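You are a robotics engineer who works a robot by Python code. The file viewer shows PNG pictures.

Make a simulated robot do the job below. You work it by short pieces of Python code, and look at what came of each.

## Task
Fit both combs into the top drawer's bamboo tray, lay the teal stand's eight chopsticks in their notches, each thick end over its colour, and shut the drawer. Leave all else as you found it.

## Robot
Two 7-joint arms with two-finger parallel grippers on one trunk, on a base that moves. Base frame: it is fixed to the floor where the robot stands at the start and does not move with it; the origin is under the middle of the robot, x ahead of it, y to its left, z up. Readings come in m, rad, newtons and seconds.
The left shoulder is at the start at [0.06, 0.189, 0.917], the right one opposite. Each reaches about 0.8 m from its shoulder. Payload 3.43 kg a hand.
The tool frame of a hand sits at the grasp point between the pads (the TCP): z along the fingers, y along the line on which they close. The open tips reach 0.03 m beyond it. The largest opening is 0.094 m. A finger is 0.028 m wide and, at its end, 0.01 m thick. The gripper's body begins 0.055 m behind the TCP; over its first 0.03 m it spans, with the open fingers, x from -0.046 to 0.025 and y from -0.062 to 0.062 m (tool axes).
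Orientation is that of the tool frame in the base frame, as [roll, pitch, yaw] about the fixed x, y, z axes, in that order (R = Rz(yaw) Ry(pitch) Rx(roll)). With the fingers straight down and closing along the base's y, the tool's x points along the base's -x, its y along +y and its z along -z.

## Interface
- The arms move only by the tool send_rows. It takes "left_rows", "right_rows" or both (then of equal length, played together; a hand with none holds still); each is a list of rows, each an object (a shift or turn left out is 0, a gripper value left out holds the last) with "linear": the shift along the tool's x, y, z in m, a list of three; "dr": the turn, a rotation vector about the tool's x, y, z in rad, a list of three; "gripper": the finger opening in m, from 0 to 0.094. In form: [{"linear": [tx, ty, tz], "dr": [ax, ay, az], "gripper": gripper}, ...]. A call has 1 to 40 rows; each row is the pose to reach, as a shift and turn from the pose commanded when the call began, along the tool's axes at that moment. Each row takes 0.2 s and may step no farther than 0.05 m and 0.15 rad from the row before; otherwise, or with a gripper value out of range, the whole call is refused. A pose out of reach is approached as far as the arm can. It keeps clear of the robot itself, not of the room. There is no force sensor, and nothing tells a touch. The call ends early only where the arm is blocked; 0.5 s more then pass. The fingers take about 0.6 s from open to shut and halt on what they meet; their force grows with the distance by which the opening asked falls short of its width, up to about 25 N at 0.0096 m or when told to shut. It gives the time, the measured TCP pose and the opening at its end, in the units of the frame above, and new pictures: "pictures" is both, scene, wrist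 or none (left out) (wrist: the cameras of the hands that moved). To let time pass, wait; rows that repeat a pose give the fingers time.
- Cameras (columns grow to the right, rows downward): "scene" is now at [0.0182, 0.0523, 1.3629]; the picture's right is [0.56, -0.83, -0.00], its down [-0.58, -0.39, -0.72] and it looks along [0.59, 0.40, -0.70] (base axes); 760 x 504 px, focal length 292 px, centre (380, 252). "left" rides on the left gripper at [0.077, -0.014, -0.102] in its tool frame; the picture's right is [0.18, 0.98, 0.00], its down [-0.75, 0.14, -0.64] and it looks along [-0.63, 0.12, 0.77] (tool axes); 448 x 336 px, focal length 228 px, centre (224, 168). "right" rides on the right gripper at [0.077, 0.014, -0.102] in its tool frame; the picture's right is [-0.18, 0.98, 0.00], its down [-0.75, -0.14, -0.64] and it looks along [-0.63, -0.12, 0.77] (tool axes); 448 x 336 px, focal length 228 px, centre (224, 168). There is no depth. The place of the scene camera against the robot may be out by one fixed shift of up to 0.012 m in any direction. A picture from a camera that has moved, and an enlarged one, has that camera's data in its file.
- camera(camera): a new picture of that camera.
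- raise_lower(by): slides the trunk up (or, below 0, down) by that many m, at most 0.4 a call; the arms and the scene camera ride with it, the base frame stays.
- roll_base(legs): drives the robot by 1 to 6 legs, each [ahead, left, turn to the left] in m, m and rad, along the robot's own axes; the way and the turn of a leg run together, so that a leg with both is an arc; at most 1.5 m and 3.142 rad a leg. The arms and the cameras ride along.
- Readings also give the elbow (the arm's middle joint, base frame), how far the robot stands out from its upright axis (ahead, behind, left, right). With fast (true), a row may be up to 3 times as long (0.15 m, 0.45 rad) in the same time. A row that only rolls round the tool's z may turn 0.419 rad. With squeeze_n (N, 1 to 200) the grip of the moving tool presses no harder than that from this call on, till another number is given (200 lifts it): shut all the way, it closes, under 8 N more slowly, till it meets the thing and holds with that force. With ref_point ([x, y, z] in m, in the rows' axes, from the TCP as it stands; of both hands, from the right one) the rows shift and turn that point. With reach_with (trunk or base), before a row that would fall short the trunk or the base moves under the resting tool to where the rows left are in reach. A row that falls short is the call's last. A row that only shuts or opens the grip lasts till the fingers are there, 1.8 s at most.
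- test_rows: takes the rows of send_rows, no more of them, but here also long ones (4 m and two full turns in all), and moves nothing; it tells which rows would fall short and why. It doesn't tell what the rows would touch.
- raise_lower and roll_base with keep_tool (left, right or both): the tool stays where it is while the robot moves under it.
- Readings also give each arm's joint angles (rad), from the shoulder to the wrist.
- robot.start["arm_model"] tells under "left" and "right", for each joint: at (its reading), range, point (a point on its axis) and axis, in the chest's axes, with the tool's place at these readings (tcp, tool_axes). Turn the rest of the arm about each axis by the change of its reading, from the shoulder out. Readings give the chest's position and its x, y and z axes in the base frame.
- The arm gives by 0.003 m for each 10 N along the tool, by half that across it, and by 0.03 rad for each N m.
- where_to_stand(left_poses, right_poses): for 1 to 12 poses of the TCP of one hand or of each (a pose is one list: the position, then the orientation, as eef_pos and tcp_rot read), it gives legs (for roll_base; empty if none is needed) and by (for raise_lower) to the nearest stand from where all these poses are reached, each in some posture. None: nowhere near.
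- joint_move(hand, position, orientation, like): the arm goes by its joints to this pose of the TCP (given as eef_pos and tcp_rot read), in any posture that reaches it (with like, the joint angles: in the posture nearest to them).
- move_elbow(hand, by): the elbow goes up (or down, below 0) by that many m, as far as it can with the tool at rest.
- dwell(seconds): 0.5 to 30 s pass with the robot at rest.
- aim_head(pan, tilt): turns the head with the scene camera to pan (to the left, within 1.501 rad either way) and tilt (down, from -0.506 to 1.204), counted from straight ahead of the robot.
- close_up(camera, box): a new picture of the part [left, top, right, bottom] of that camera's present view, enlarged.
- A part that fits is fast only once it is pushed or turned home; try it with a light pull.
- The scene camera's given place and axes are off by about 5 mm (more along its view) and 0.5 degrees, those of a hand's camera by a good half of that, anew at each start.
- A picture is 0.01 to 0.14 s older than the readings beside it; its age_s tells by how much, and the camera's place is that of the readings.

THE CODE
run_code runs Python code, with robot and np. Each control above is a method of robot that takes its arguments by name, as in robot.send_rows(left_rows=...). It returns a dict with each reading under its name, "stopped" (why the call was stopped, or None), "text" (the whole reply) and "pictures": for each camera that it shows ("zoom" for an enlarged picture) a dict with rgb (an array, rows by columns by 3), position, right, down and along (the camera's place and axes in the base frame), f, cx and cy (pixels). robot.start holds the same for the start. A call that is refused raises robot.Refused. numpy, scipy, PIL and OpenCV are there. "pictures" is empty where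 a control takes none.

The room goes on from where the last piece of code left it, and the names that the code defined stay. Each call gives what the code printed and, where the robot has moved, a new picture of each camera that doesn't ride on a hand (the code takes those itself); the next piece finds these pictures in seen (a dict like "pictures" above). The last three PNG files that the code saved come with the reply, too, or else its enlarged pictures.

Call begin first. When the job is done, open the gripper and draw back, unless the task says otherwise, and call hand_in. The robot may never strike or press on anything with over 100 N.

Request:
begin()

```text
The code runs in /workdir/runs/start0.
clock: 0.0
left_eef_pos: [0.3741, 0.1765, 0.8949]
left_tcp_rot: [-3.141, 0.0, -3.141]
left_gripper_width: 0.0941
left_joint angles: [-0.04, 0.086, 0.068, 2.028, 0.0, 0.96, 0.04]
left_elbow: [0.13, 0.1864, 1.2263]
right_eef_pos: [0.3296, -0.1186, 0.8481]
right_tcp_rot: [-3.14, 0.001, -3.14]
right_gripper_width: 0.0939
right_joint angles: [-0.255, -0.045, 0.278, 2.135, 0.0, 0.775, 0.255]
right_elbow: [0.1221, -0.1732, 1.2206]
trunk travel left (down, up): [-0.489, 0.501]
robot x, y, heading: [0.0026, -0.0014, 0.0]
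stands out: [0.42, 0.23, 0.257, 0.269]
chest position: [0.0014, 0.0, 0.9167]
chest axes: [[1.0, 0.0, -0.0008], [0.0, 1.0, -0.0001], [0.0008, 0.0001, 1.0]]
head pan, tilt: [0.595, 0.771]
at 0 s; pictures: scene
```

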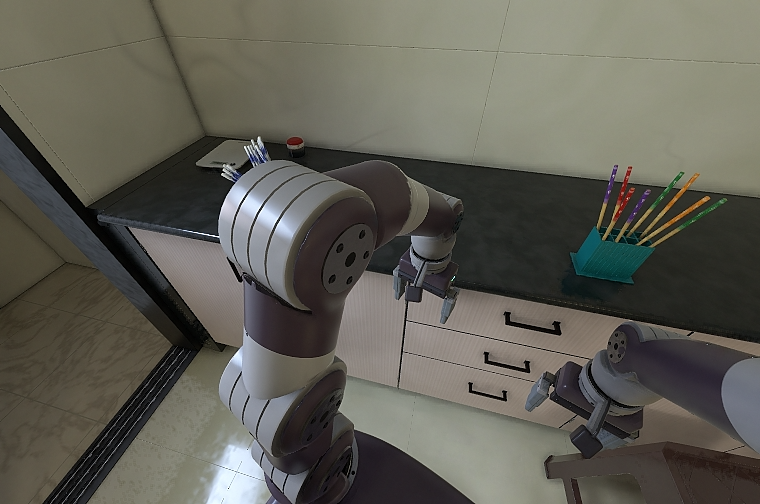

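```python
print(robot.start.keys())
print(robot.start['arm_model'])
from PIL import Image
def save(p,name):
    Image.fromarray(p['rgb']).save(name)
r=robot.aim_head(pan=0.0,tilt=0.7)
print(r['text'])
save(r['pictures']['scene'],'a.png')
r=robot.aim_head(pan=-0.7,tilt=0.7)
save(r['pictures']['scene'],'b.png')
```

```text
dict_keys(['stopped', 'text', 'clock', 'left_eef_pos', 'left_tcp_rot', 'left_gripper_width', 'left_joint angles', 'left_elbow', 'right_eef_pos', 'right_tcp_rot', 'right_gripper_width', 'right_joint angles', 'right_elbow', 'trunk travel left (down, up)', 'robot x, y, heading', 'stands out', 'chest position', 'chest axes', 'head pan, tilt', 'pictures', 'arm_model'])
{'left': {'at': [-0.03962, 0.085, 0.06859, 2.0279, -0.00017, 0.96011, 0.03979], 'range': [[-2.25147, 2.25147], [-0.31416, 2.70526], [-0.45379, 1.65806], [0.03491, 2.56563], [-2.86234, 2.86234], [-2.00713, 0.95993], [-3.00197, 3.00197]], 'point': [[0.0593, 0.1887, -0.0995], [0.0592, 0.1887, 0.0005], [0.0726, 0.1881, 0.1587], [0.131, 0.1858, 0.3103], [0.2217, 0.1822, 0.2892], [0.3724, 0.1762, 0.1838], [0.3724, 0.1763, 0.1138]], 'axis': [[-0.0008, -0.0001, 1.0], [0.0397, 0.9992, 0.0002], [0.0397, 0.9992, 0.0002], [0.0397, 0.9992, 0.0002], [-0.8191, 0.0324, 0.5728], [0.0398, 0.9992, 0.0003], [-0.0008, -0.0002, 1.0]], 'slides': [False, False, False, False, False, False, False], 'tcp': [0.3725, 0.1763, -0.0212], 'tool_axes': [[-1.0, 0.0, -0.0008], [0.0, 1.0, 0.0002], [0.0008, 0.0002, -1.0]]}, 'right': {'at': [-0.25395, -0.04538, 0.27786, 2.13454, -0.00017, 0.77458, 0.25395], 'range': [[-2.25147, 2.25147], [-0.31416, 2.70526], [-0.45379, 1.65806], [0.03491, 2.56563], [-2.86234, 2.86234], [-2.00713, 0.95993], [-3.00197, 3.00197]], 'point': [[0.0593, -0.1889, -0.0996], [0.0592, -0.189, 0.0004], [0.0521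, -0.1908, 0.159], [0.1201, -0.1731, 0.3056], [0.2027, -0.1517, 0.268], [0.3273, -0.1194, 0.1367], [0.3274, -0.1194, 0.0667]], 'axis': [[0.0008, 0.0001, -1.0], [-0.2512, 0.9679, -0.0001], [-0.2512, 0.9679, -0.0001], [-0.2512, 0.9679, -0.0001], [0.6776, 0.1758, -0.7141], [-0.2513, 0.9679, -0.0001], [0.0009, 0.0001, -1.0]], 'slides': [False, False, False, False, False, False, False], 'tcp': [0.3275, -0.1193, -0.0683], 'tool_axes': [[-1.0, 0.0, -0.0009], [0.0, 1.0, 0.0001], [0.0009, 0.0001, -1.0]]}}
clock: 1.4
left_eef_pos: [0.374, 0.1761, 0.8951]
left_tcp_rot: [-3.141, -0.002, -3.141]
left_gripper_width: 0.0941
left_joint angles: [-0.042, 0.086, 0.068, 2.026, 0.0, 0.962, 0.04]
left_elbow: [0.13, 0.1864, 1.2263]
right_eef_pos: [0.3295, -0.1191, 0.8485]
right_tcp_rot: [-3.14, -0.001, -3.14]
right_gripper_width: 0.0939
right_joint angles: [-0.253, -0.045, 0.278, 2.135, 0.0, 0.777, 0.253]
right_elbow: [0.1221, -0.1732, 1.2206]
trunk travel left (down, up): [-0.489, 0.501]
robot x, y, heading: [0.0026, -0.0014, 0.0]
stands out: [0.42, 0.23, 0.257, 0.269]
chest position: [0.0014, 0.0, 0.9167]
chest axes: [[1.0, 0.0, -0.0008], [0.0, 1.0, -0.0001], [0.0008, 0.0001, 1.0]]
head pan, tilt: [0.0, 0.7]
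at 3 s; pictures: scene, a.png, b.png
```

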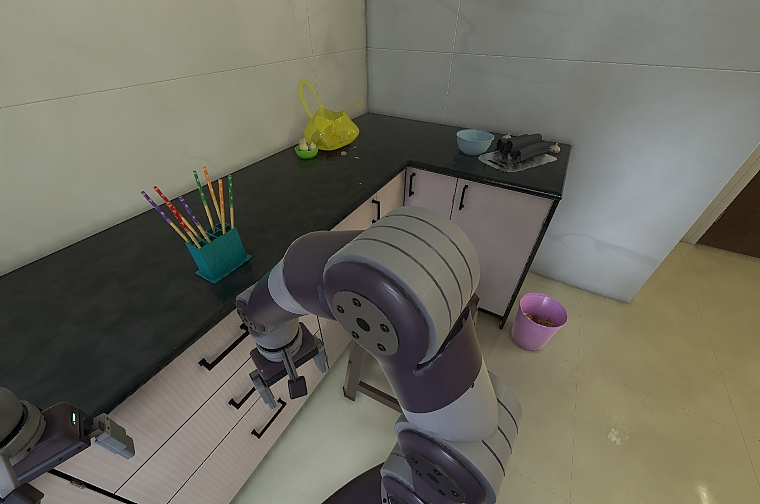

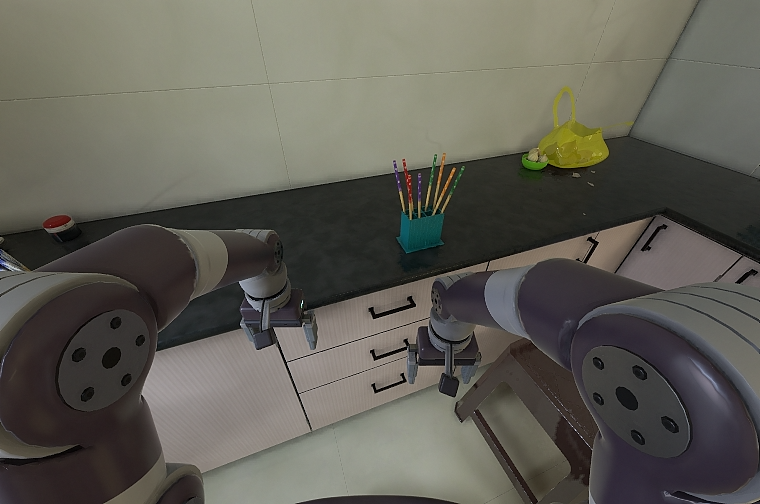

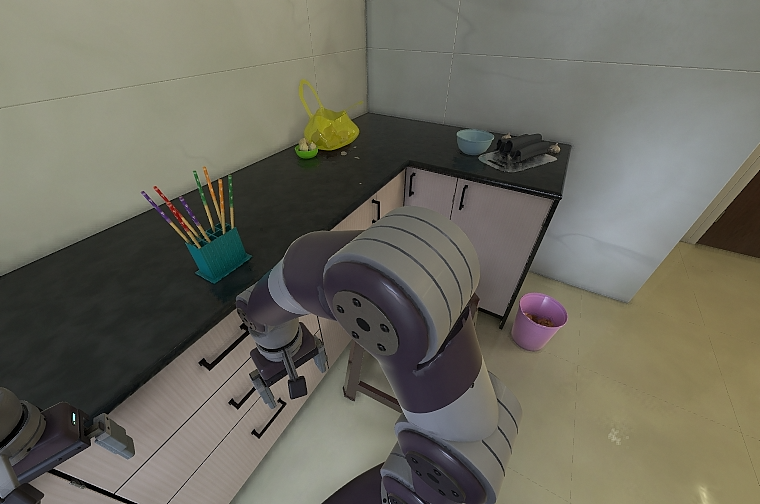

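```python
import cv2, json, pickle
from scipy.spatial.transform import Rotation as Rot
np.set_printoptions(precision=4,suppress=True,linewidth=160)
def ray(p,u,v):
    d=np.array(p['along'])+np.array(p['right'])*(u-p['cx'])/p['f']+np.array(p['down'])*(v-p['cy'])/p['f']
    return np.array(p['position'],float),d/np.linalg.norm(d)
def onz(p,u,v,z):
    o,d=ray(p,u,v); return o+d*(z-o[2])/d[2]
def onplane(p,u,v,pt,n):
    o,d=ray(p,u,v); n=np.array(n); return o+d*(np.dot(np.array(pt)-o,n)/np.dot(d,n))
def proj(p,X):
    X=np.array(X,float)-np.array(p['position']); z=X@np.array(p['along'])
    return np.stack([p['cx']+p['f']*(X@np.array(p['right']))/z,p['cy']+p['f']*(X@np.array(p['down']))/z],-1)
def tri(obs):
    A=np.zeros((3,3));b=np.zeros(3);R=[]
    for p,u,v in obs:
        o,d=ray(p,u,v);M=np.eye(3)-np.outer(d,d);A+=M;b+=M@o;R.append((o,M))
    X=np.linalg.solve(A,b)
    return X,[float(np.linalg.norm(M@(X-o))) for o,M in R]
r=robot.aim_head(pan=0.0,tilt=0.75)
S0=r['pictures']['scene']
print({k:v for k,v in S0.items() if k!='rgb'})
z=robot.close_up(camera='scene',box=[340,130,520,250]);save(z['pictures']['zoom'],'a.png')
print({k:v for k,v in z['pictures']['zoom'].items() if k!='rgb'},z['pictures']['zoom']['rgb'].shape)
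z=robot.close_up(camera='scene',box=[260,220,560,420]);save(z['pictures']['zoom'],'b.png')
```

```text
{'position': array([0.0354, 0.    , 1.365 ]), 'right': array([-0.0016, -1.    ,  0.0001]), 'down': array([-0.6819,  0.001 , -0.7315]), 'along': array([ 0.7315, -0.0012, -0.6819]), 'f': 292.4, 'cx': 380.0, 'cy': 252.0, 'age_s': 0.039}
{'position': array([0.0354, 0.    , 1.365 ]), 'right': array([-0.0016, -1.    ,  0.0001]), 'down': array([-0.6819,  0.001 , -0.7315]), 'along': array([ 0.7315, -0.0012, -0.6819]), 'f': 1228.3, 'cx': 170.0, 'cy': 512.4, 'age_s': 0.039} (504, 760, 3)
at 4 s; pictures: scene, a.png, b.png
```

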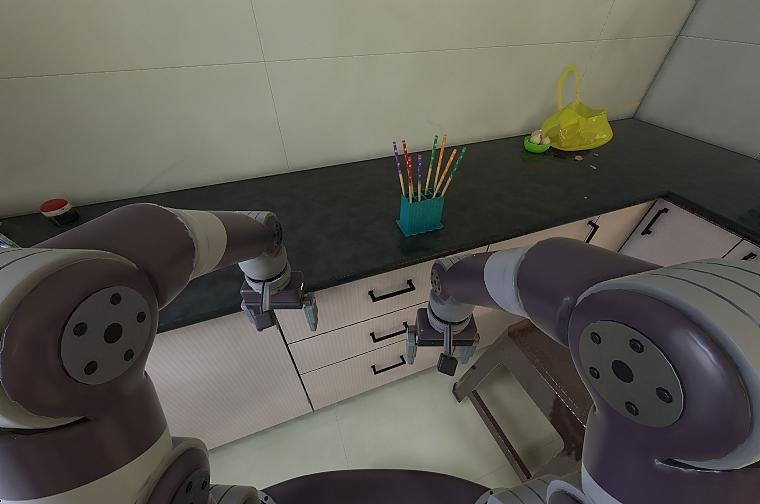

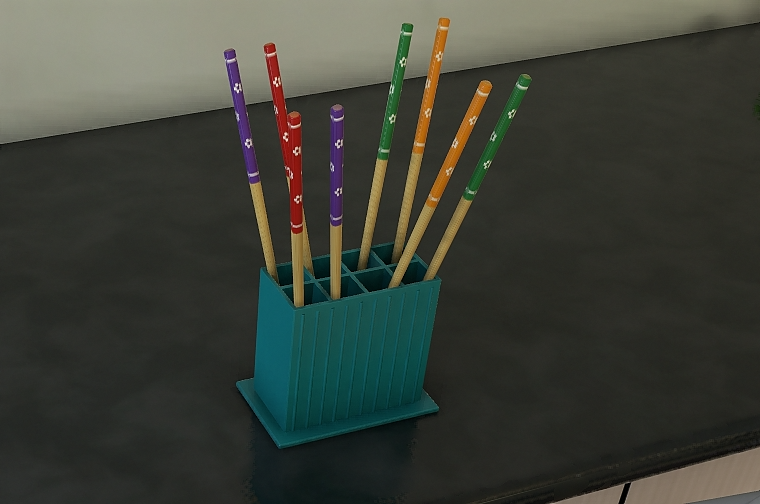

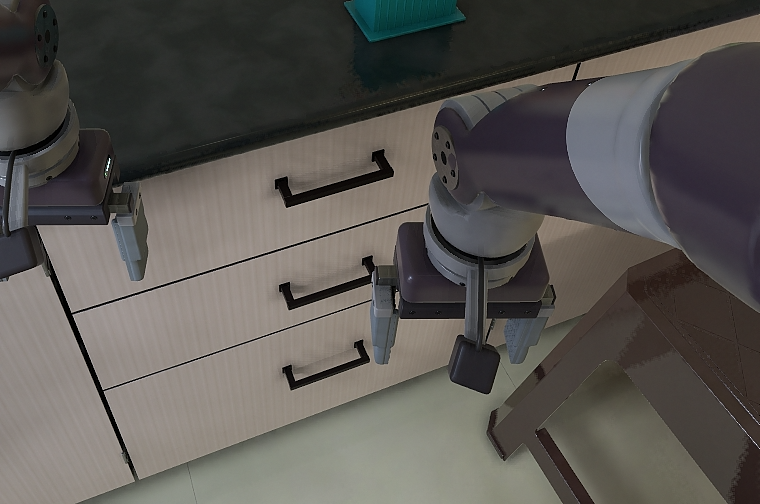

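```python
Z1=robot.close_up(camera='scene',box=[340,130,520,250])['pictures']['zoom']
Z2=robot.close_up(camera='scene',box=[260,220,560,420])['pictures']['zoom']
r=robot.raise_lower(by=0.25)
print(r['text'])
S1=robot.camera(camera='scene')['pictures']['scene']
save(robot.camera(camera='left')['pictures']['left'],'a.png')
save(robot.camera(camera='right')['pictures']['right'],'b.png')
```

```text
clock: 7.8
left_eef_pos: [0.3731, 0.1746, 1.1435]
left_tcp_rot: [-3.141, -0.002, -3.141]
left_gripper_width: 0.0941
left_joint angles: [-0.038, 0.089, 0.054, 2.033, 0.0, 0.963, 0.038]
left_elbow: [0.1315, 0.1854, 1.4766]
right_eef_pos: [0.3297, -0.1184, 1.0981]
right_tcp_rot: [-3.14, -0.001, -3.14]
right_gripper_width: 0.0939
right_joint angles: [-0.255, -0.044, 0.272, 2.135, 0.0, 0.778, 0.255]
right_elbow: [0.1207, -0.1747, 1.4703]
trunk travel left (down, up): [-0.739, 0.251]
robot x, y, heading: [0.0026, -0.0014, 0.0]
stands out: [0.42, 0.23, 0.257, 0.269]
chest position: [0.0008, 0.0001, 1.166]
chest axes: [[1.0, 0.0, -0.0008], [0.0, 1.0, -0.0001], [0.0008, 0.0001, 1.0]]
head pan, tilt: [-0.002, 0.749]
at 8 s; pictures: scene, a.png, b.png
```

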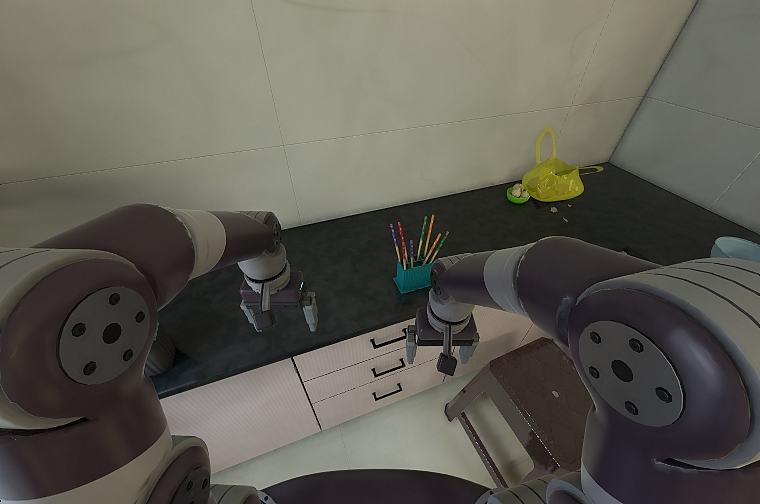

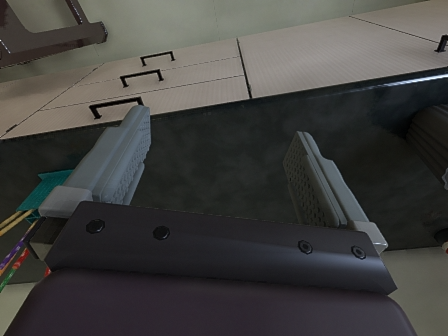

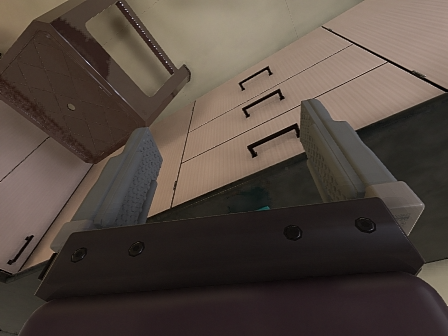

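```python
Z3=robot.close_up(camera='scene',box=[340,190,520,310])['pictures']['zoom'];save(Z3,'a.png')
Z4=robot.close_up(camera='scene',box=[270,290,510,450])['pictures']['zoom'];save(Z4,'b.png')
```

```text
at 8 s; pictures: a.png, b.png
```

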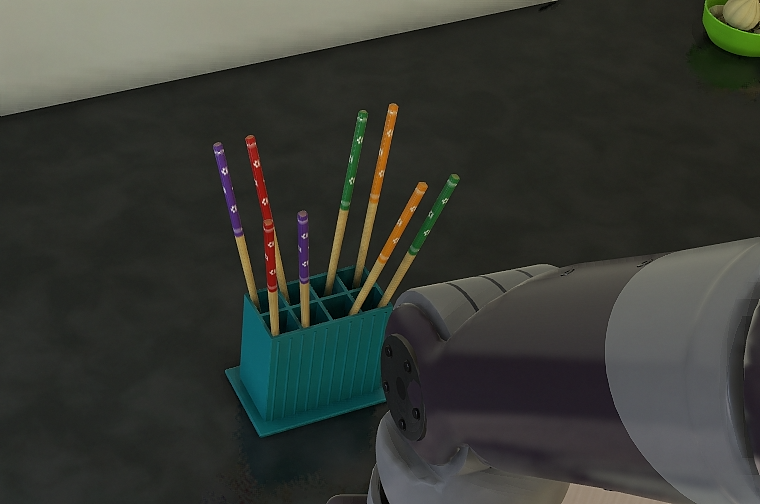

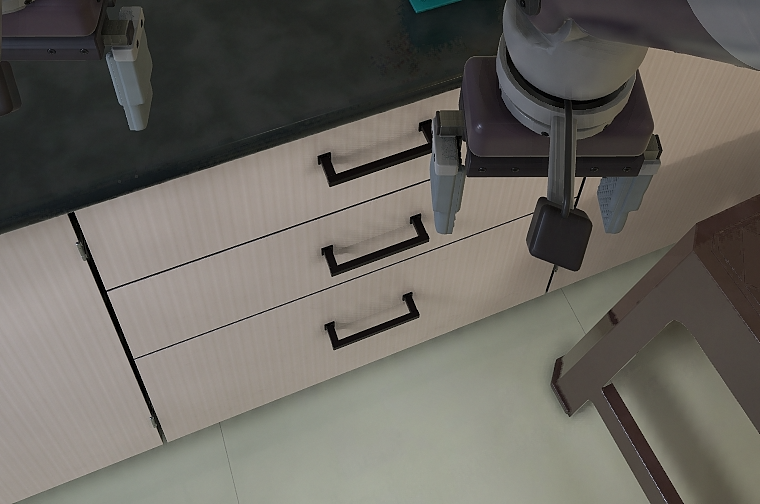

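```python
pts={'purple1':((229,51),(217,145)),'red1':((269,46),(250,138)),'red2':((294,115),(268,222)),'purple2':((337,108),(303,213)),'green1':((407,26),(363,113)),'or1':((444,21),(393,106)),'or2':((486,84),(423,185)),'green2':((526,78),(455,177)),
'base FL':((279,446),(260,435)),'base BL':((236,383),(225,371)),'top FL':((296,309),(272,337)),'top BL':((261,268),(245,294))}
for k,(a,b) in pts.items(): print(k,*tri([(Z1,*a),(Z3,*b)]))
pts={'h1 L':((287,203),(331,182)),'h1 Lbase':((281,183),(324,158)),'h2 L':((290,306),(333,273)),'h3 L':((293,387),(335,346)),'h3 R':((369,359),(418,314)),'d1 BL':((73,314),(107,290)),'d2 BL':((104,390),(135,359)),'d3 BL':((138,479),(167,441)),'stool foot':((505,459),(570,416))}
for k,(a,b) in pts.items(): print(k,*tri([(Z2,*a),(Z4,*b)]))
```

```text
purple1 [ 0.7294 -0.0346  1.0789] [0.00022832902679997396, 0.00022832902680001578]
red1 [ 0.7388 -0.0584  1.0779] [1.4347739684331841e-05, 1.434773968435398e-05]
red2 [ 0.6456 -0.0656  1.0796] [5.6583691084221035e-05, 5.6583691084172104e-05]
purple2 [ 0.6557 -0.0894  1.0788] [0.00015795615729218132, 0.0001579561572921732]
green1 [ 0.7697 -0.1428  1.0773] [0.00013223330855325602, 0.00013223330855338544]
or1 [ 0.7795 -0.1665  1.0765] [4.9578504891525105e-05, 4.9578504891442536e-05]
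or2 [ 0.6845 -0.1736  1.0791] [0.00022974593168089636, 0.00022974593168097199]
green2 [ 0.694  -0.1974  1.0783] [3.843450275363992e-05, 3.8434502753782316e-05]
base FL [ 0.6539 -0.0724  0.8479] [5.1183118090847615e-05, 5.118311809080721e-05]
base BL [ 0.7211 -0.0469  0.8487] [6.506468152779111e-05, 6.506468152778069e-05]
top FL [ 0.6703 -0.0778  0.9433] [0.0003452322731550805, 0.000345232273155103]
top BL [ 0.7151 -0.0592  0.9446] [3.096102820583583e-05, 3.096102820584287e-05]
h1 L [0.5201 0.0175 0.7352] [0.0001770070621289842, 0.00017700706212900216]
h1 Lbase [0.5486 0.0249 0.7335] [0.00019929736393079368, 0.0001992973639308094]
h2 L [0.5122 0.0172 0.5393] [0.0002090958838070456, 0.0002090958838070543]
h3 L [0.5165 0.0166 0.3063] [0.0008248884834274436, 0.0008248884834274503]
h3 R [ 0.5557 -0.0968  0.3129] [0.0003365264661696966, 0.0003365264661696686]
d1 BL [0.4672 0.2626 0.6001] [0.0005619934044526056, 0.0005619934044526706]
d2 BL [0.4576 0.2576 0.4273] [0.0006557114582430413, 0.0006557114582429798]
d3 BL [0.4564 0.261  0.1163] [5.0032067610747856e-05, 5.003206761069365e-05]
stool foot [ 0.5077 -0.3392  0.0529] [0.0007096022983236956, 0.000709602298323724]
at 8 s; pictures: none, as the robot has not moved
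```

```python
r=robot.aim_head(pan=1.5,tilt=0.7);SL=r['pictures']['scene'];save(SL,'a.png')
r=robot.aim_head(pan=-1.5,tilt=0.7);SR=r['pictures']['scene'];save(SR,'b.png')
r=robot.aim_head(pan=0.6,tilt=0.6)
```

```text
at 15 s; pictures: scene, a.png, b.png
```

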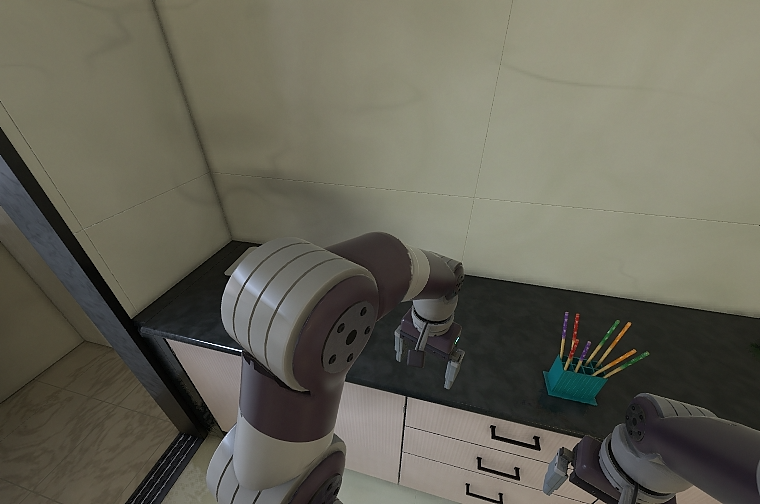

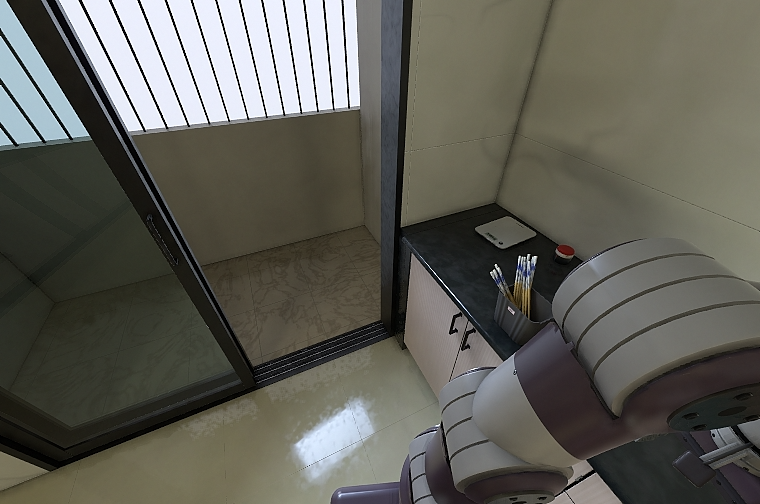

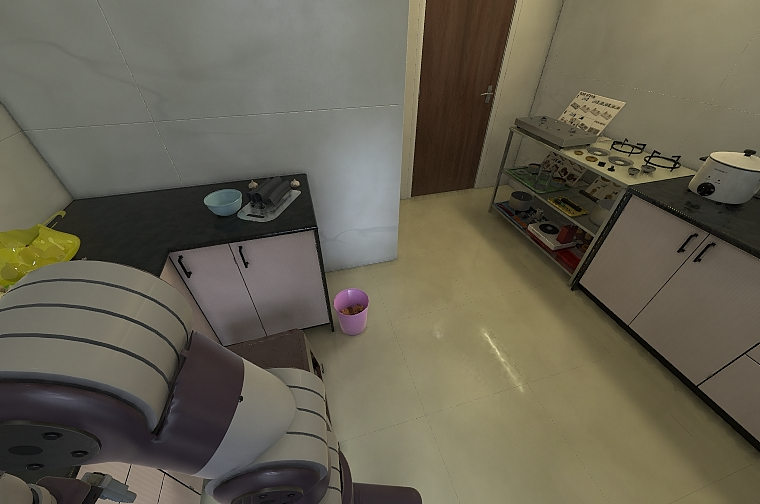

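```python
print('stool feet',onz(S0,458,401,0),onz(S0,528,484,0.1),onz(S1,449,420,0))
print(tri([(S0,522,321),(S1,490,363)]))
for uv in [(490,363),(545,338),(575,365),(560,470)]: print(onz(S1,*uv,0.45))
# counter edge
e=[onz(S1,158,394,0.84),onz(S1,292,353,0.84),onz(S1,410,317,0.84)]
print(e,np.degrees(np.arctan2(e[2][0]-e[0][0],-(e[2][1]-e[0][1]))))
e=[onz(S0,160,327,0.84),onz(S0,490,240,0.84),onz(S0,660,196,0.84)]
print(e,np.degrees(np.arctan2(e[2][0]-e[0][0],-(e[2][1]-e[0][1]))))
print('opposite',onz(SR,575,290,0),onz(SR,758,450,0))
print('base front',onz(S0,380,468,0.3),onz(S1,380,468,0.55),tri([(S0,380,468),(S1,380,468)]))
```

```text
stool feet [ 0.5319 -0.3462  0.    ] [ 0.2255 -0.5077  0.1   ] [ 0.5325 -0.3464  0.    ]
(array([ 0.4573, -0.3483,  0.7427]), [0.00916169254927104, 0.00916169254927095])
[ 0.6082 -0.4572  0.45  ]
[ 0.7234 -0.7332  0.45  ]
[ 0.5991 -0.8055  0.45  ]
[ 0.2463 -0.5841  0.45  ]
[array([0.335 , 0.5658, 0.84  ]), array([0.4465, 0.2485, 0.84  ]), array([ 0.5668, -0.0948,  0.84  ])] 19.329115739827525
[array([0.3722, 0.4537, 0.84  ]), array([ 0.6466, -0.304 ,  0.84  ]), array([ 0.8694, -0.9294,  0.84  ])] 19.775365834946964
opposite [-1.3955 -1.6871  0.    ] [-1.8175 -0.6876 -0.    ]
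base front [ 0.2339 -0.0004  0.3   ] [ 0.2338 -0.0004  0.55  ] (array([ 0.8037, -0.0015, -2.6332]), [0.022878858409951068, 0.02287885840995112])
at 15 s; pictures: none, as the robot has not moved
```

```python
robot.aim_head(pan=0.0,tilt=0.8)
r=robot.roll_base(legs=[[0,0,0.342],[-0.2,-0.16,0]])
print(r['text'])
S2=r['pictures']['scene']
```

```text
clock: 19.9
left_eef_pos: [0.1578, 0.0708, 1.1452]
left_tcp_rot: [3.142, -0.002, -2.81]
left_gripper_width: 0.0941
left_joint angles: [-0.04, 0.091, 0.054, 2.032, 0.0, 0.965, 0.04]
left_elbow: [-0.0766, -0.0013, 1.4798]
right_eef_pos: [0.2121, -0.2226, 1.0975]
right_tcp_rot: [-3.14, -0.001, -2.809]
right_gripper_width: 0.0939
right_joint angles: [-0.253, -0.044, 0.272, 2.135, 0.0, 0.78, 0.253]
right_elbow: [0.0347, -0.3431, 1.4695]
trunk travel left (down, up): [-0.738, 0.252]
robot x, y, heading: [-0.1391, -0.2148, 0.332]
stands out: [0.42, 0.249, 0.265, 0.269]
chest position: [-0.1367, -0.2176, 1.1655]
chest axes: [[0.9454, 0.326, -0.0003], [-0.326, 0.9454, 0.0004], [0.0004, -0.0003, 1.0]]
head pan, tilt: [-0.002, 0.798]
at 20 s; pictures: scene
```

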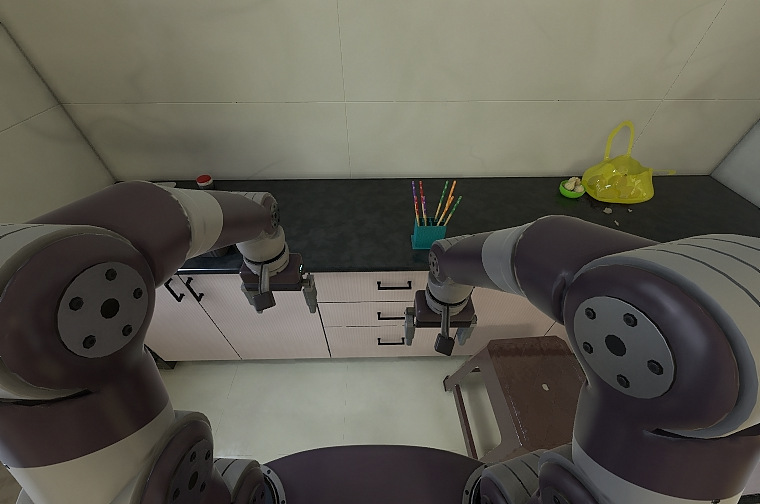

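```python
Z5=robot.close_up(camera='scene',box=[300,250,450,350])['pictures']['zoom'];save(Z5,'a.png')
Z6=robot.close_up(camera='scene',box=[370,170,500,256])['pictures']['zoom'];save(Z6,'b.png')
e=[onz(S2,120,181,0.845),onz(S2,708,175,0.845)]
print(e,np.degrees(np.arctan2(e[1][0]-e[0][0],-(e[1][1]-e[0][1]))))
```

```text
[array([0.6414, 1.3655, 0.845 ]), array([ 1.6178, -1.3155,  0.845 ])] 20.010375026111433
at 20 s; pictures: a.png, b.png
```

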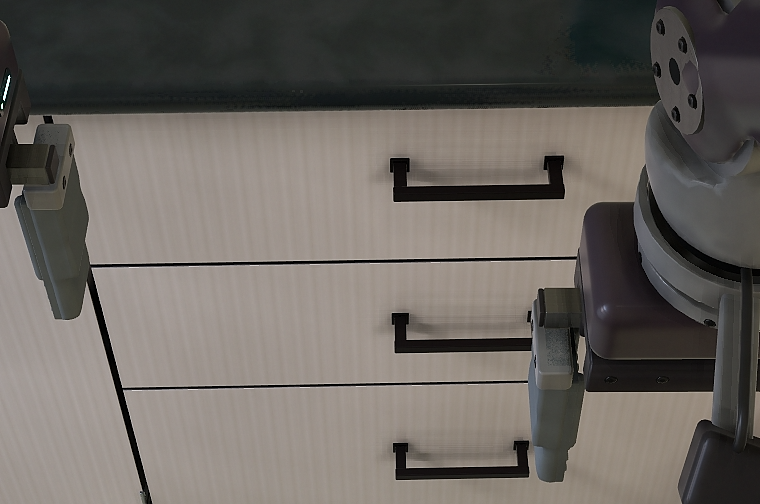

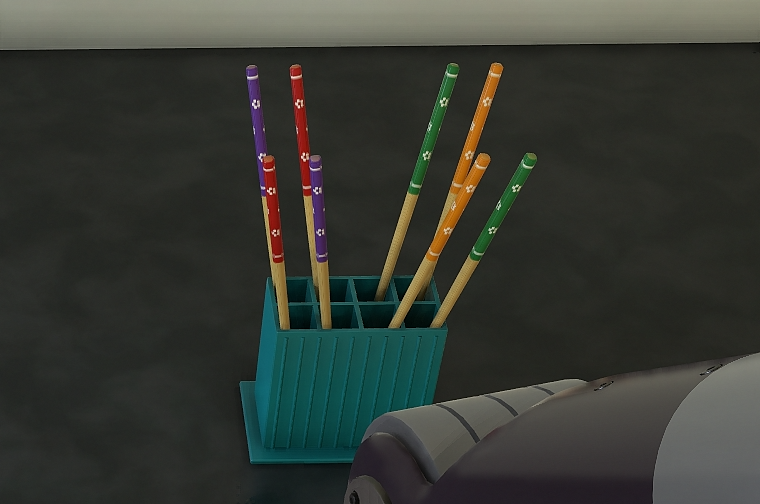

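```python
import time
YAW=np.radians(19.8)
RC=Rot.from_euler('z',YAW).as_matrix()   # C -> base
def toC(p):
    q=dict(p)
    for k in ('position','right','down','along'): q[k]=RC.T@np.array(p[k],float)
    return q
S0c,S1c,S2c,Z1c,Z2c,Z3c,Z4c,Z5c,Z6c=[toC(p) for p in (S0,S1,S2,Z1,Z2,Z3,Z4,Z5,Z6)]
last={}
def upd(r):
    for k,v in r.items():
        if k not in('pictures',): last[k]=v
    return r
def pose(h,r=None):
    r=r or last
    return RC.T@np.array(r[h+'_eef_pos']), RC.T@Rot.from_euler('xyz',r[h+'_tcp_rot']).as_matrix()
def cam(c):
    r=robot.camera(camera=c); return toC(r['pictures'][c])
def zoom(c,box):
    r=robot.close_up(camera=c,box=[float(b) for b in box]); return toC(r['pictures']['zoom'])
upd(r)
print(pose('left'),pose('right'))
print('h1 L',tri([(Z2c,287,203),(Z4c,331,182),(Z5c,399,195)]))
print('h1 R',tri([(Z2c,390,173),(Z5c,559,192)]))
print('h1 Lb',tri([(Z2c,281,183),(Z4c,324,158),(Z5c,400,165)]))
print('h1 Rb',tri([(Z2c,379,155),(Z5c,554,162)]))
print('d1 BL',tri([(Z2c,73,314),(Z4c,107,290),(Z5c,93,266)]))
pts={'purple1':((229,51),(217,145),(252,68)),'red1':((269,46),(250,138),(296,67)),'red2':((294,115),(268,222),(268,158)),'purple2':((337,108),(303,213),(316,158)),'green1':((407,26),(363,113),(453,66)),'or1':((444,21),(393,106),(497,66)),'or2':((486,84),(423,185),(484,156)),'green2':((526,78),(455,177),(531,156)),
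'base FL':((279,446),(260,435),(250,462)),'base BL':((236,383),(225,371),(240,382)),'top FL':((296,309),(272,337),(277,332)),'top BL':((261,268),(245,294),(267,278))}
for k,(a,b,c) in pts.items():
    X,e=tri([(Z1c,*a),(Z3c,*b),(Z6c,*c)]);print(k,X,np.round(e,4))
print(robot.camera(camera='left').keys())
```

```text
(array([0.1725, 0.0132, 1.1452]), array([[-0.9999,  0.014 , -0.002 ],
       [ 0.014 ,  0.9999, -0.0004],
       [ 0.002 , -0.0004, -1.    ]])) (array([ 0.1242, -0.2813,  1.0975]), array([[-0.9999,  0.013 , -0.001 ],
       [ 0.013 ,  0.9999, -0.0016],
       [ 0.001 , -0.0016, -1.    ]]))
h1 L (array([ 0.5048, -0.1632,  0.7183]), [0.0023654040705303166, 0.0007418735864713653, 0.0018094462769794415])
h1 R (array([ 0.5006, -0.2835,  0.7254]), [0.0018545871681972825, 0.0018545871681975316])
h1 Lb (array([ 0.5314, -0.1647,  0.7213]), [0.0021058095250672724, 0.0004407728342444728, 0.002090380979091783])
h1 Rb (array([ 0.527 , -0.2817,  0.7281]), [0.0018992785525380517, 0.0018992785525380274])
d1 BL (array([0.5365, 0.0907, 0.5842]), [0.0020644571695131297, 0.00042506305108316834, 0.0017122316199768978])
purple1 [ 0.6761 -0.2807  1.0769] [0.0012 0.0008 0.0019]
red1 [ 0.6766 -0.3061  1.0764] [0.001  0.0005 0.0014]
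red2 [ 0.5857 -0.281   1.0783] [0.0009 0.0006 0.0015]
purple2 [ 0.5872 -0.3069  1.0772] [0.0011 0.0006 0.0018]
green1 [ 0.6767 -0.396   1.076 ] [0.0009 0.0004 0.0013]
or1 [ 0.6779 -0.4216  1.0751] [0.0009 0.0006 0.0014]
or2 [ 0.5864 -0.3964  1.0775] [0.001  0.0003 0.0012]
green2 [ 0.5869 -0.4219  1.0769] [0.0009 0.0004 0.0013]
base FL [ 0.5932 -0.2912  0.843 ] [0.0019 0.0009 0.0028]
base BL [ 0.6671 -0.2909  0.8428] [0.0017 0.0005 0.0019]
top FL [ 0.6044 -0.3006  0.9414] [0.0015 0.0013 0.0026]
top BL [ 0.6547 -0.2992  0.9414] [0.0015 0.0007 0.0022]
dict_keys(['stopped', 'text', 'taken', 'pictures'])
at 20 s; pictures: none, as the robot has not moved
```

```python
AM=robot.start['arm_model']
def fk(h,q,pts=False):
    m=AM[h];T=np.eye(4);P=[]
    for i in range(7):
        a=np.array(m['axis'][i]);a=a/np.linalg.norm(a);p=np.array(m['point'][i])
        P.append(T[:3,:3]@p+T[:3,3])
        R=Rot.from_rotvec(a*(q[i]-m['at'][i])).as_matrix()
        S=np.eye(4);S[:3,:3]=R;S[:3,3]=p-R@p;T=T@S
    tp=T[:3,:3]@np.array(m['tcp'])+T[:3,3];Rr=T[:3,:3]@np.array(m['tool_axes']).T
    return (tp,Rr,np.array(P)) if pts else (tp,Rr)
def chest(r=None):
    r=r or last
    return RC.T@np.array(r['chest position']),RC.T@np.array(r['chest axes']).T
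def fkC(h,q,ch=None):
    cp,cR=ch or chest();p,R,P=fk(h,q,True);return cp+cR@p,cR@R,cp+P@cR.T
from scipy.optimize import least_squares
def ik(h,p,R,q0,ch=None,w=0.003):
    rg=np.array(AM[h]['range']);q0=np.clip(q0,rg[:,0]+0.021,rg[:,1]-0.021)
    def f(q):
        a,B,_=fkC(h,q,ch);return np.r_[a-p,0.3*Rot.from_matrix(B@R.T).as_rotvec(),w*(q-q0)]
    s=least_squares(f,q0,bounds=(rg[:,0]+0.02,rg[:,1]-0.02))
    return s.x,np.linalg.norm(s.fun[:6])
def unit(v): v=np.array(v,float);return v/np.linalg.norm(v)
def Rzx(z,x):
    z=unit(z);x=np.array(x,float);x=unit(x-z*(x@z));return np.c_[x,np.cross(z,x),z]
def Rzy(z,y):
    z=unit(z);y=np.array(y,float);y=unit(y-z*(y@z));return np.c_[np.cross(y,z),y,z]
def mkrows(h,wps,lin=0.03,ang=0.12,start=None):
    p0,R0=start or pose(h);rows=[];pa,Ra=p0,R0
    for wp in wps:
        pb=pa if wp[0] is None else np.array(wp[0],float);Rb=Ra if wp[1] is None else wp[1]
        g=wp[2] if len(wp)>2 else None
        rv=Rot.from_matrix(Ra.T@Rb).as_rotvec()
        n=max(1,int(np.ceil(max(np.linalg.norm(pb-pa)/lin,np.linalg.norm(rv)/ang)-1e-6)))
        for i in range(1,n+1):
            p=pa+(pb-pa)*i/n;R=Ra@Rot.from_rotvec(rv*i/n).as_matrix()
            row={'linear':[float(x) for x in R0.T@(p-p0)],'dr':[float(x) for x in Rot.from_matrix(R0.T@R).as_rotvec()]}
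            if g is not None: row['gripper']=float(g)
            rows.append(row)
        pa,Ra=pb,Rb
    return rows,(pa,Ra)
def st(h):
    p,R=pose(h);print(h,'p',p,'z',np.round(R[:,2],3),'x',np.round(R[:,0],3),'g',last[h+'_gripper_width'],'q',last[h+'_joint angles'],'chest',np.round(chest()[0],3))
def test(h,wps,**k):
    rows,_=mkrows(h,wps,lin=k.get('lin',0.1),ang=k.get('ang',0.3));r=robot.test_rows(**{h+'_rows':rows});print(r['text']);return r
def go(h,wps,lin=0.03,ang=0.12,quiet=False,**kw):
    rows,(pe,Re)=mkrows(h,wps,lin,ang)
    assert len(rows)<=40,len(rows)
    r=upd(robot.send_rows(**{h+'_rows':rows},**kw))
    p,R=pose(h);e=np.linalg.norm(p-pe);ea=np.linalg.norm(Rot.from_matrix(R.T@Re).as_rotvec())
    if r['stopped'] or e>0.004 or ea>0.03: print('!!',r['stopped'],'err',np.round(p-pe,4),round(ea,3))
    if not quiet: st(h)
    return r
def grip(h,g,**kw):
    r=upd(robot.send_rows(**{h+'_rows':[{'gripper':float(g)}]},**kw));print(h,'grip',r[h+'_gripper_width'],r['stopped']);return r
def jm(h,p,R,like=None):
    kw={} if like is None else {'like':[float(x) for x in like]}
    r=upd(robot.joint_move(hand=h,position=[float(x) for x in RC@np.array(p)],orientation=[float(x) for x in Rot.from_matrix(RC@R).as_euler('xyz')],**kw))
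    if r['stopped']:print('!!',r['stopped'])
    st(h);return r
for h in('left','right'): print(fkC(h,last[h+'_joint angles'])[:2],pose(h))
upd(robot.raise_lower(by=-0.17));st('left');st('right')
for x in([0,1,0],[0,-1,0]):
    R=Rzx([1,0,-0.1],x)
    for n in (0.42,0.49,0.3,0.12):
        print(x,n,ik('right',np.array([n,-0.223,0.722]),R,np.array(last['right_joint angles'])))
    test('right',[([0.3,-0.223,0.9],R),([0.42,-0.223,0.722],R),([0.49,-0.223,0.722],R),([0.12,-0.223,0.722],R)])
```

```text
(array([0.1726, 0.0127, 1.1458]), array([[-0.9999,  0.0136,  0.0001],
       [ 0.0136,  0.9999,  0.0005],
       [-0.0001,  0.0005, -1.    ]])) (array([0.1725, 0.0132, 1.1452]), array([[-0.9999,  0.014 , -0.002 ],
       [ 0.014 ,  0.9999, -0.0004],
       [ 0.002 , -0.0004, -1.    ]]))
(array([ 0.1235, -0.2824,  1.0982]), array([[-0.9999,  0.0136, -0.0008],
       [ 0.0136,  0.9999,  0.0003],
       [ 0.0008,  0.0003, -1.    ]])) (array([ 0.1242, -0.2813,  1.0975]), array([[-0.9999,  0.013 , -0.001 ],
       [ 0.013 ,  0.9999, -0.0016],
       [ 0.001 , -0.0016, -1.    ]]))
left p [0.1741 0.0145 0.9754] z [-0.002 -0.    -1.   ] x [-1.     0.014  0.002] g 0.0941 q [-0.038, 0.091, 0.054, 2.033, 0.0, 0.963, 0.038] chest [-0.203 -0.157  0.996]
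right p [ 0.1238 -0.2812  0.9279] z [-0.001 -0.002 -1.   ] x [-1.     0.013  0.001] g 0.0939 q [-0.255, -0.045, 0.278, 2.129, 0.0, 0.78, 0.255] chest [-0.203 -0.157  0.996]
[0, 1, 0] 0.42 (array([-0.3439,  1.1398,  0.6104,  1.188 ,  0.3436, -1.2786,  1.502 ]), np.float64(0.00013452073818198928))
[0, 1, 0] 0.49 (array([-0.2934,  1.3466,  0.3667,  1.0054,  0.3193, -1.066 ,  1.4407]), np.float64(0.00013445380542258356))
[0, 1, 0] 0.3 (array([-0.4873,  0.8746,  1.0198,  1.3347,  0.4712, -1.5486,  1.6104]), np.float64(0.00015391731271781377))
[0, 1, 0] 0.12 (array([-1.1199,  0.679 ,  1.4667,  1.4025,  1.1034, -1.6553,  1.9333]), np.float64(0.000198692753210199))
right hand would fall short: row 5, 6, 7, 8, 9, 10, 11, 12, 13, 14, 15 (row 5: joint 2, 5 at its end (1 is at the shoulder); short by 0.016 m and 0.175 rad; the last pose is in reach with the trunk moved by -0.2 m; with reach_with the robot looks for a place from which the rows are in reach)
[0, -1, 0] 0.42 (array([-0.3442,  0.9205,  1.4749,  0.1795, -2.7295,  0.9399,  1.3528]), np.float64(0.0003743066258425243))
[0, -1, 0] 0.49 (array([-0.2936,  1.2078,  0.8002,  0.5774, -2.7934,  0.9399,  1.3885]), np.float64(0.0002956024275984589))
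[0, -1, 0] 0.3 (array([-0.4468,  0.4757,  1.6381,  0.6459, -2.6217,  0.9399,  1.3763]), np.float64(0.0734643076406696))
[0, -1, 0] 0.12 (array([-1.1205,  1.0874,  0.8655,  1.8386,  1.1345, -1.7617, -0.9871]), np.float64(0.00013022207556915783))
right hand would fall short: row 7, 8, 9, 10, 13, 14, 15 (row 7: joint 2, 6 at its end (1 is at the shoulder); short by 0.021 m and 0.244 rad; the last pose is in reach with the trunk moved by -0.2 m; with reach_with the robot looks for a place from which the rows are in reach)
at 23 s; pictures: scene
```

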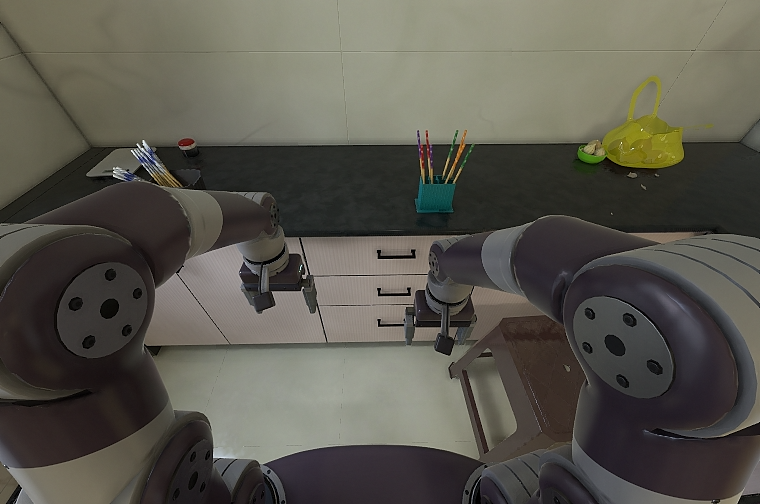

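```python
RH=Rzx([1,0,-0.05],[0,1,0])
q,e=ik('right',np.array([0.3,-0.223,0.73]),RH,np.array([-0.4873,0.8746,1.0198,1.3347,0.4712,-1.5486,1.6104]))
jm('right',[0.3,-0.223,0.73],RH,like=q)
A=cam('right')
go('right',[([0.42,-0.223,0.725],RH,0.06)])
B=cam('right');save(A,'a.png');save(B,'b.png')
test('right',[([0.49,-0.223,0.722],RH),([0.1,-0.223,0.722],RH)])
```

```text
right p [ 0.301  -0.2232  0.7294] z [ 0.999  0.002 -0.054] x [-0.002  1.    -0.001] g 0.0939 q [-0.489, 0.888, 1.004, 1.349, 0.475, -1.607, 1.614] chest [-0.201 -0.157  0.997]
right p [ 0.419  -0.2206  0.7262] z [ 0.999 -0.002 -0.047] x [ 0.001  1.    -0.004] g 0.0602 q [-0.353, 1.091, 0.759, 1.058, 0.353, -1.304, 1.487] chest [-0.201 -0.157  0.997]
right hand would fall short: row 5 (row 5: the arm would meet the robot's body; short by 0.061 m and 0.0 rad; the last pose is in reach with the trunk moved by -0.25 m; with reach_with the robot looks for a place from which the rows are in reach)
at 27 s; pictures: scene, a.png, b.png
```

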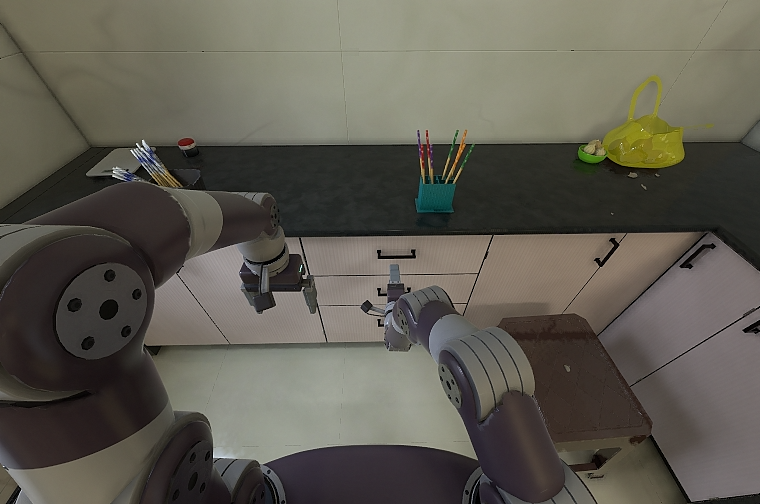

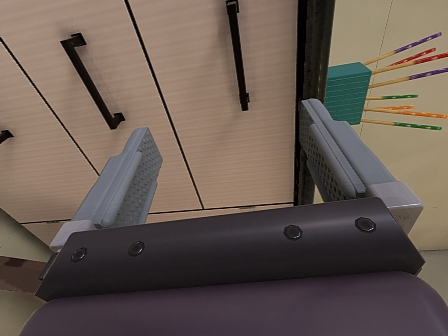

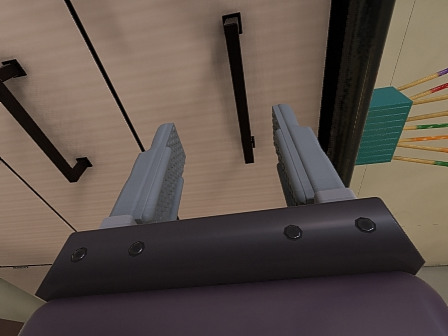

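```python
print(tri([(A,245,109),(B,249,162)]),tri([(A,230,4),(B,230,26)]))
print(tri([(B,249,162),(Z5c,563,192)]),tri([(B,230,26),(Z5c,395,195)]))
for P in (A,B): print(proj(P,[[0.5,-0.158,0.722],[0.5,-0.288,0.722]]))
# finger tips in tool frame
p,R=pose('right')
for uv in [(160,125),(173,123),(185,152),(273,106),(283,104)]:
    o,d=ray(B,*uv);o=R.T@(o-p);d=R.T@d;print(uv,o+d*(0.03-o[2])/d[2])
save(zoom('right',[120,0,360,180]),'a.png')
```

```text
(array([ 0.5029, -0.2927,  0.737 ]), [5.9359845971465926e-05, 5.935984597164161e-05]) (array([ 0.4723, -0.1663,  0.7383]), [0.0006662395460182678, 0.0006662395460186185])
(array([ 0.4902, -0.2837,  0.7372]), [0.001073426874097712, 0.0010734268740978004]) (array([ 0.4863, -0.1644,  0.7387]), [0.0039376511031000315, 0.003937651103099986])
[[214.9898  -4.8636]
 [234.0397 108.4045]]
[[203.5284   9.1547]
 [233.9338 161.8667]]
(160, 125) [ 0.0119 -0.0379  0.03  ]
(173, 123) [ 0.0117 -0.0292  0.03  ]
(185, 152) [-0.0117 -0.0284  0.03  ]
(273, 106) [0.0116 0.0342 0.03  ]
(283, 104) [0.0117 0.0402 0.03  ]
at 27 s; pictures: a.png
```

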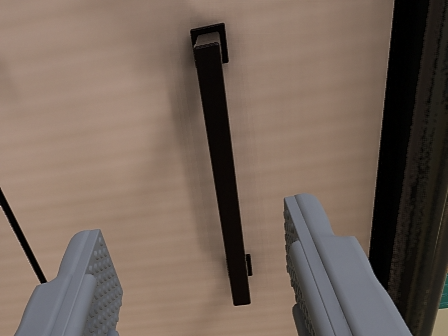

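```python
RH=Rzx([1,0,0],[0,1,0])
go('right',[([0.45,-0.223,0.735],RH,0.05)],lin=0.02)
C1=cam('right');save(C1,'a.png')
go('right',[([0.45,-0.193,0.735],RH,0.05)],lin=0.02)
C2=cam('right');save(C2,'b.png')
```

```text
right p [ 0.4494 -0.2239  0.7364] z [ 1.    -0.002 -0.   ] x [0.002 1.    0.003] g 0.0503 q [-0.321, 1.164, 0.691, 0.96, 0.326, -1.262, 1.471] chest [-0.201 -0.157  0.997]
right p [ 0.4515 -0.1936  0.7321] z [ 1.    -0.002 -0.   ] x [0.002 1.    0.003] g 0.0503 q [-0.389, 1.21, 0.653, 0.911, 0.403, -1.232, 1.433] chest [-0.201 -0.157  0.997]
at 29 s; pictures: scene, a.png, b.png
```

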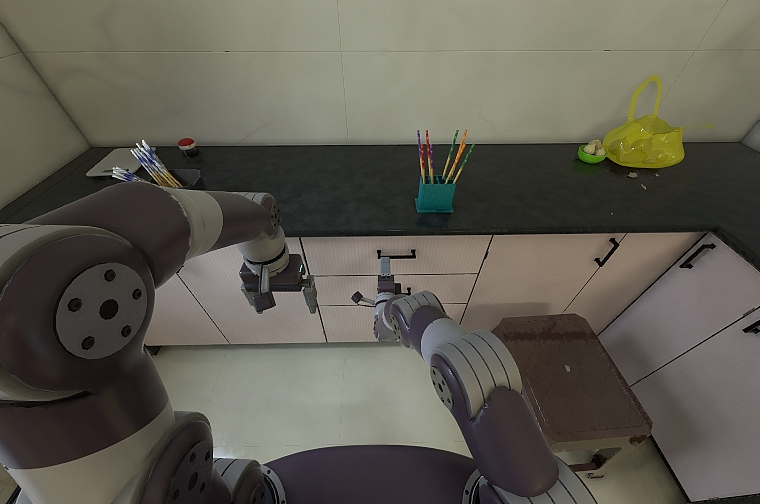

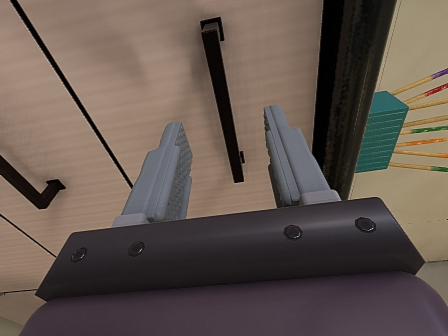

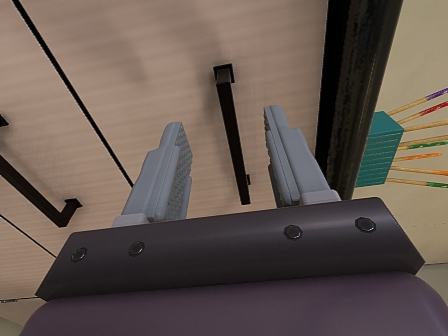

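```python
print(tri([(C1,238,181),(C2,245,203),(A,245,109),(B,249,162)]))
print(tri([(C1,209,33),(C2,223,84),(B,230,26)]))
print('base plate',tri([(C1,210,19),(C2,223,65),(B,231,14)]))
print(fkC('right',last['right_joint angles'])[0])
```

```text
(array([ 0.5064, -0.2948,  0.7363]), [0.000676233036002546, 0.0011263388933966927, 0.0006643602811635032, 0.0007184170069612699])
(array([ 0.508 , -0.171 ,  0.7368]), [0.0005506678432097359, 0.00045455010433644933, 0.0006418408335746849])
base plate (array([ 0.5386, -0.1674,  0.7372]), [0.000567098001012192, 0.0002570371697804342, 0.0007697866744912481])
[ 0.4513 -0.1933  0.7342]
at 29 s; pictures: none, as the robot has not moved
```

```python
go('right',[([0.47,-0.227,0.734],RH,0.05),([0.498,-0.227,0.734],RH,0.05)],lin=0.015)
save(cam('right'),'a.png')
grip('right',0.0)
p,R=pose('right')
go('right',[(p+[-0.15,0,0],R)],lin=0.012)
save(cam('right'),'b.png')
```

```text
right p [ 0.4973 -0.2278  0.7349] z [ 1.     0.006 -0.   ] x [-0.006  1.     0.003] g 0.0503 q [-0.278, 1.307, 0.552, 0.798, 0.291, -1.105, 1.44] chest [-0.201 -0.157  0.997]
right grip 0.0098 None
right p [ 0.3452 -0.2273  0.7348] z [ 1.     0.005 -0.   ] x [-0.005  1.    -0.001] g 0.0098 q [-0.403, 0.946, 0.953, 1.218, 0.384, -1.55, 1.562] chest [-0.202 -0.156  0.995]
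at 34 s; pictures: scene, a.png, b.png
```

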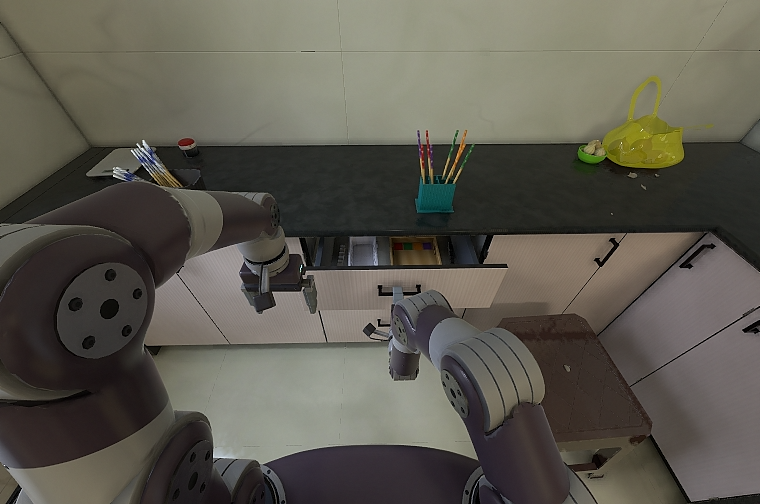

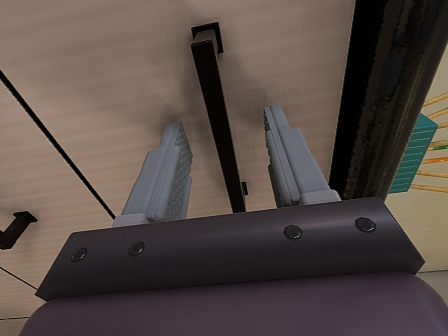

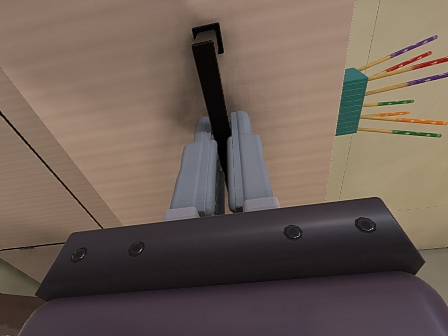

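```python
p,R=pose('right')
go('right',[(p+[-0.15,0,0],R)],lin=0.012)
save(cam('right'),'b.png')
save(zoom('scene',[290,220,530,380]),'a.png')
```

```text
right p [ 0.1974 -0.2288  0.734 ] z [ 1.     0.001 -0.001] x [-0.001  1.     0.   ] g 0.0098 q [-0.728, 0.812, 1.237, 1.44, 0.745, -1.831, 1.805] chest [-0.202 -0.156  0.995]
at 37 s; pictures: scene, b.png, a.png
```

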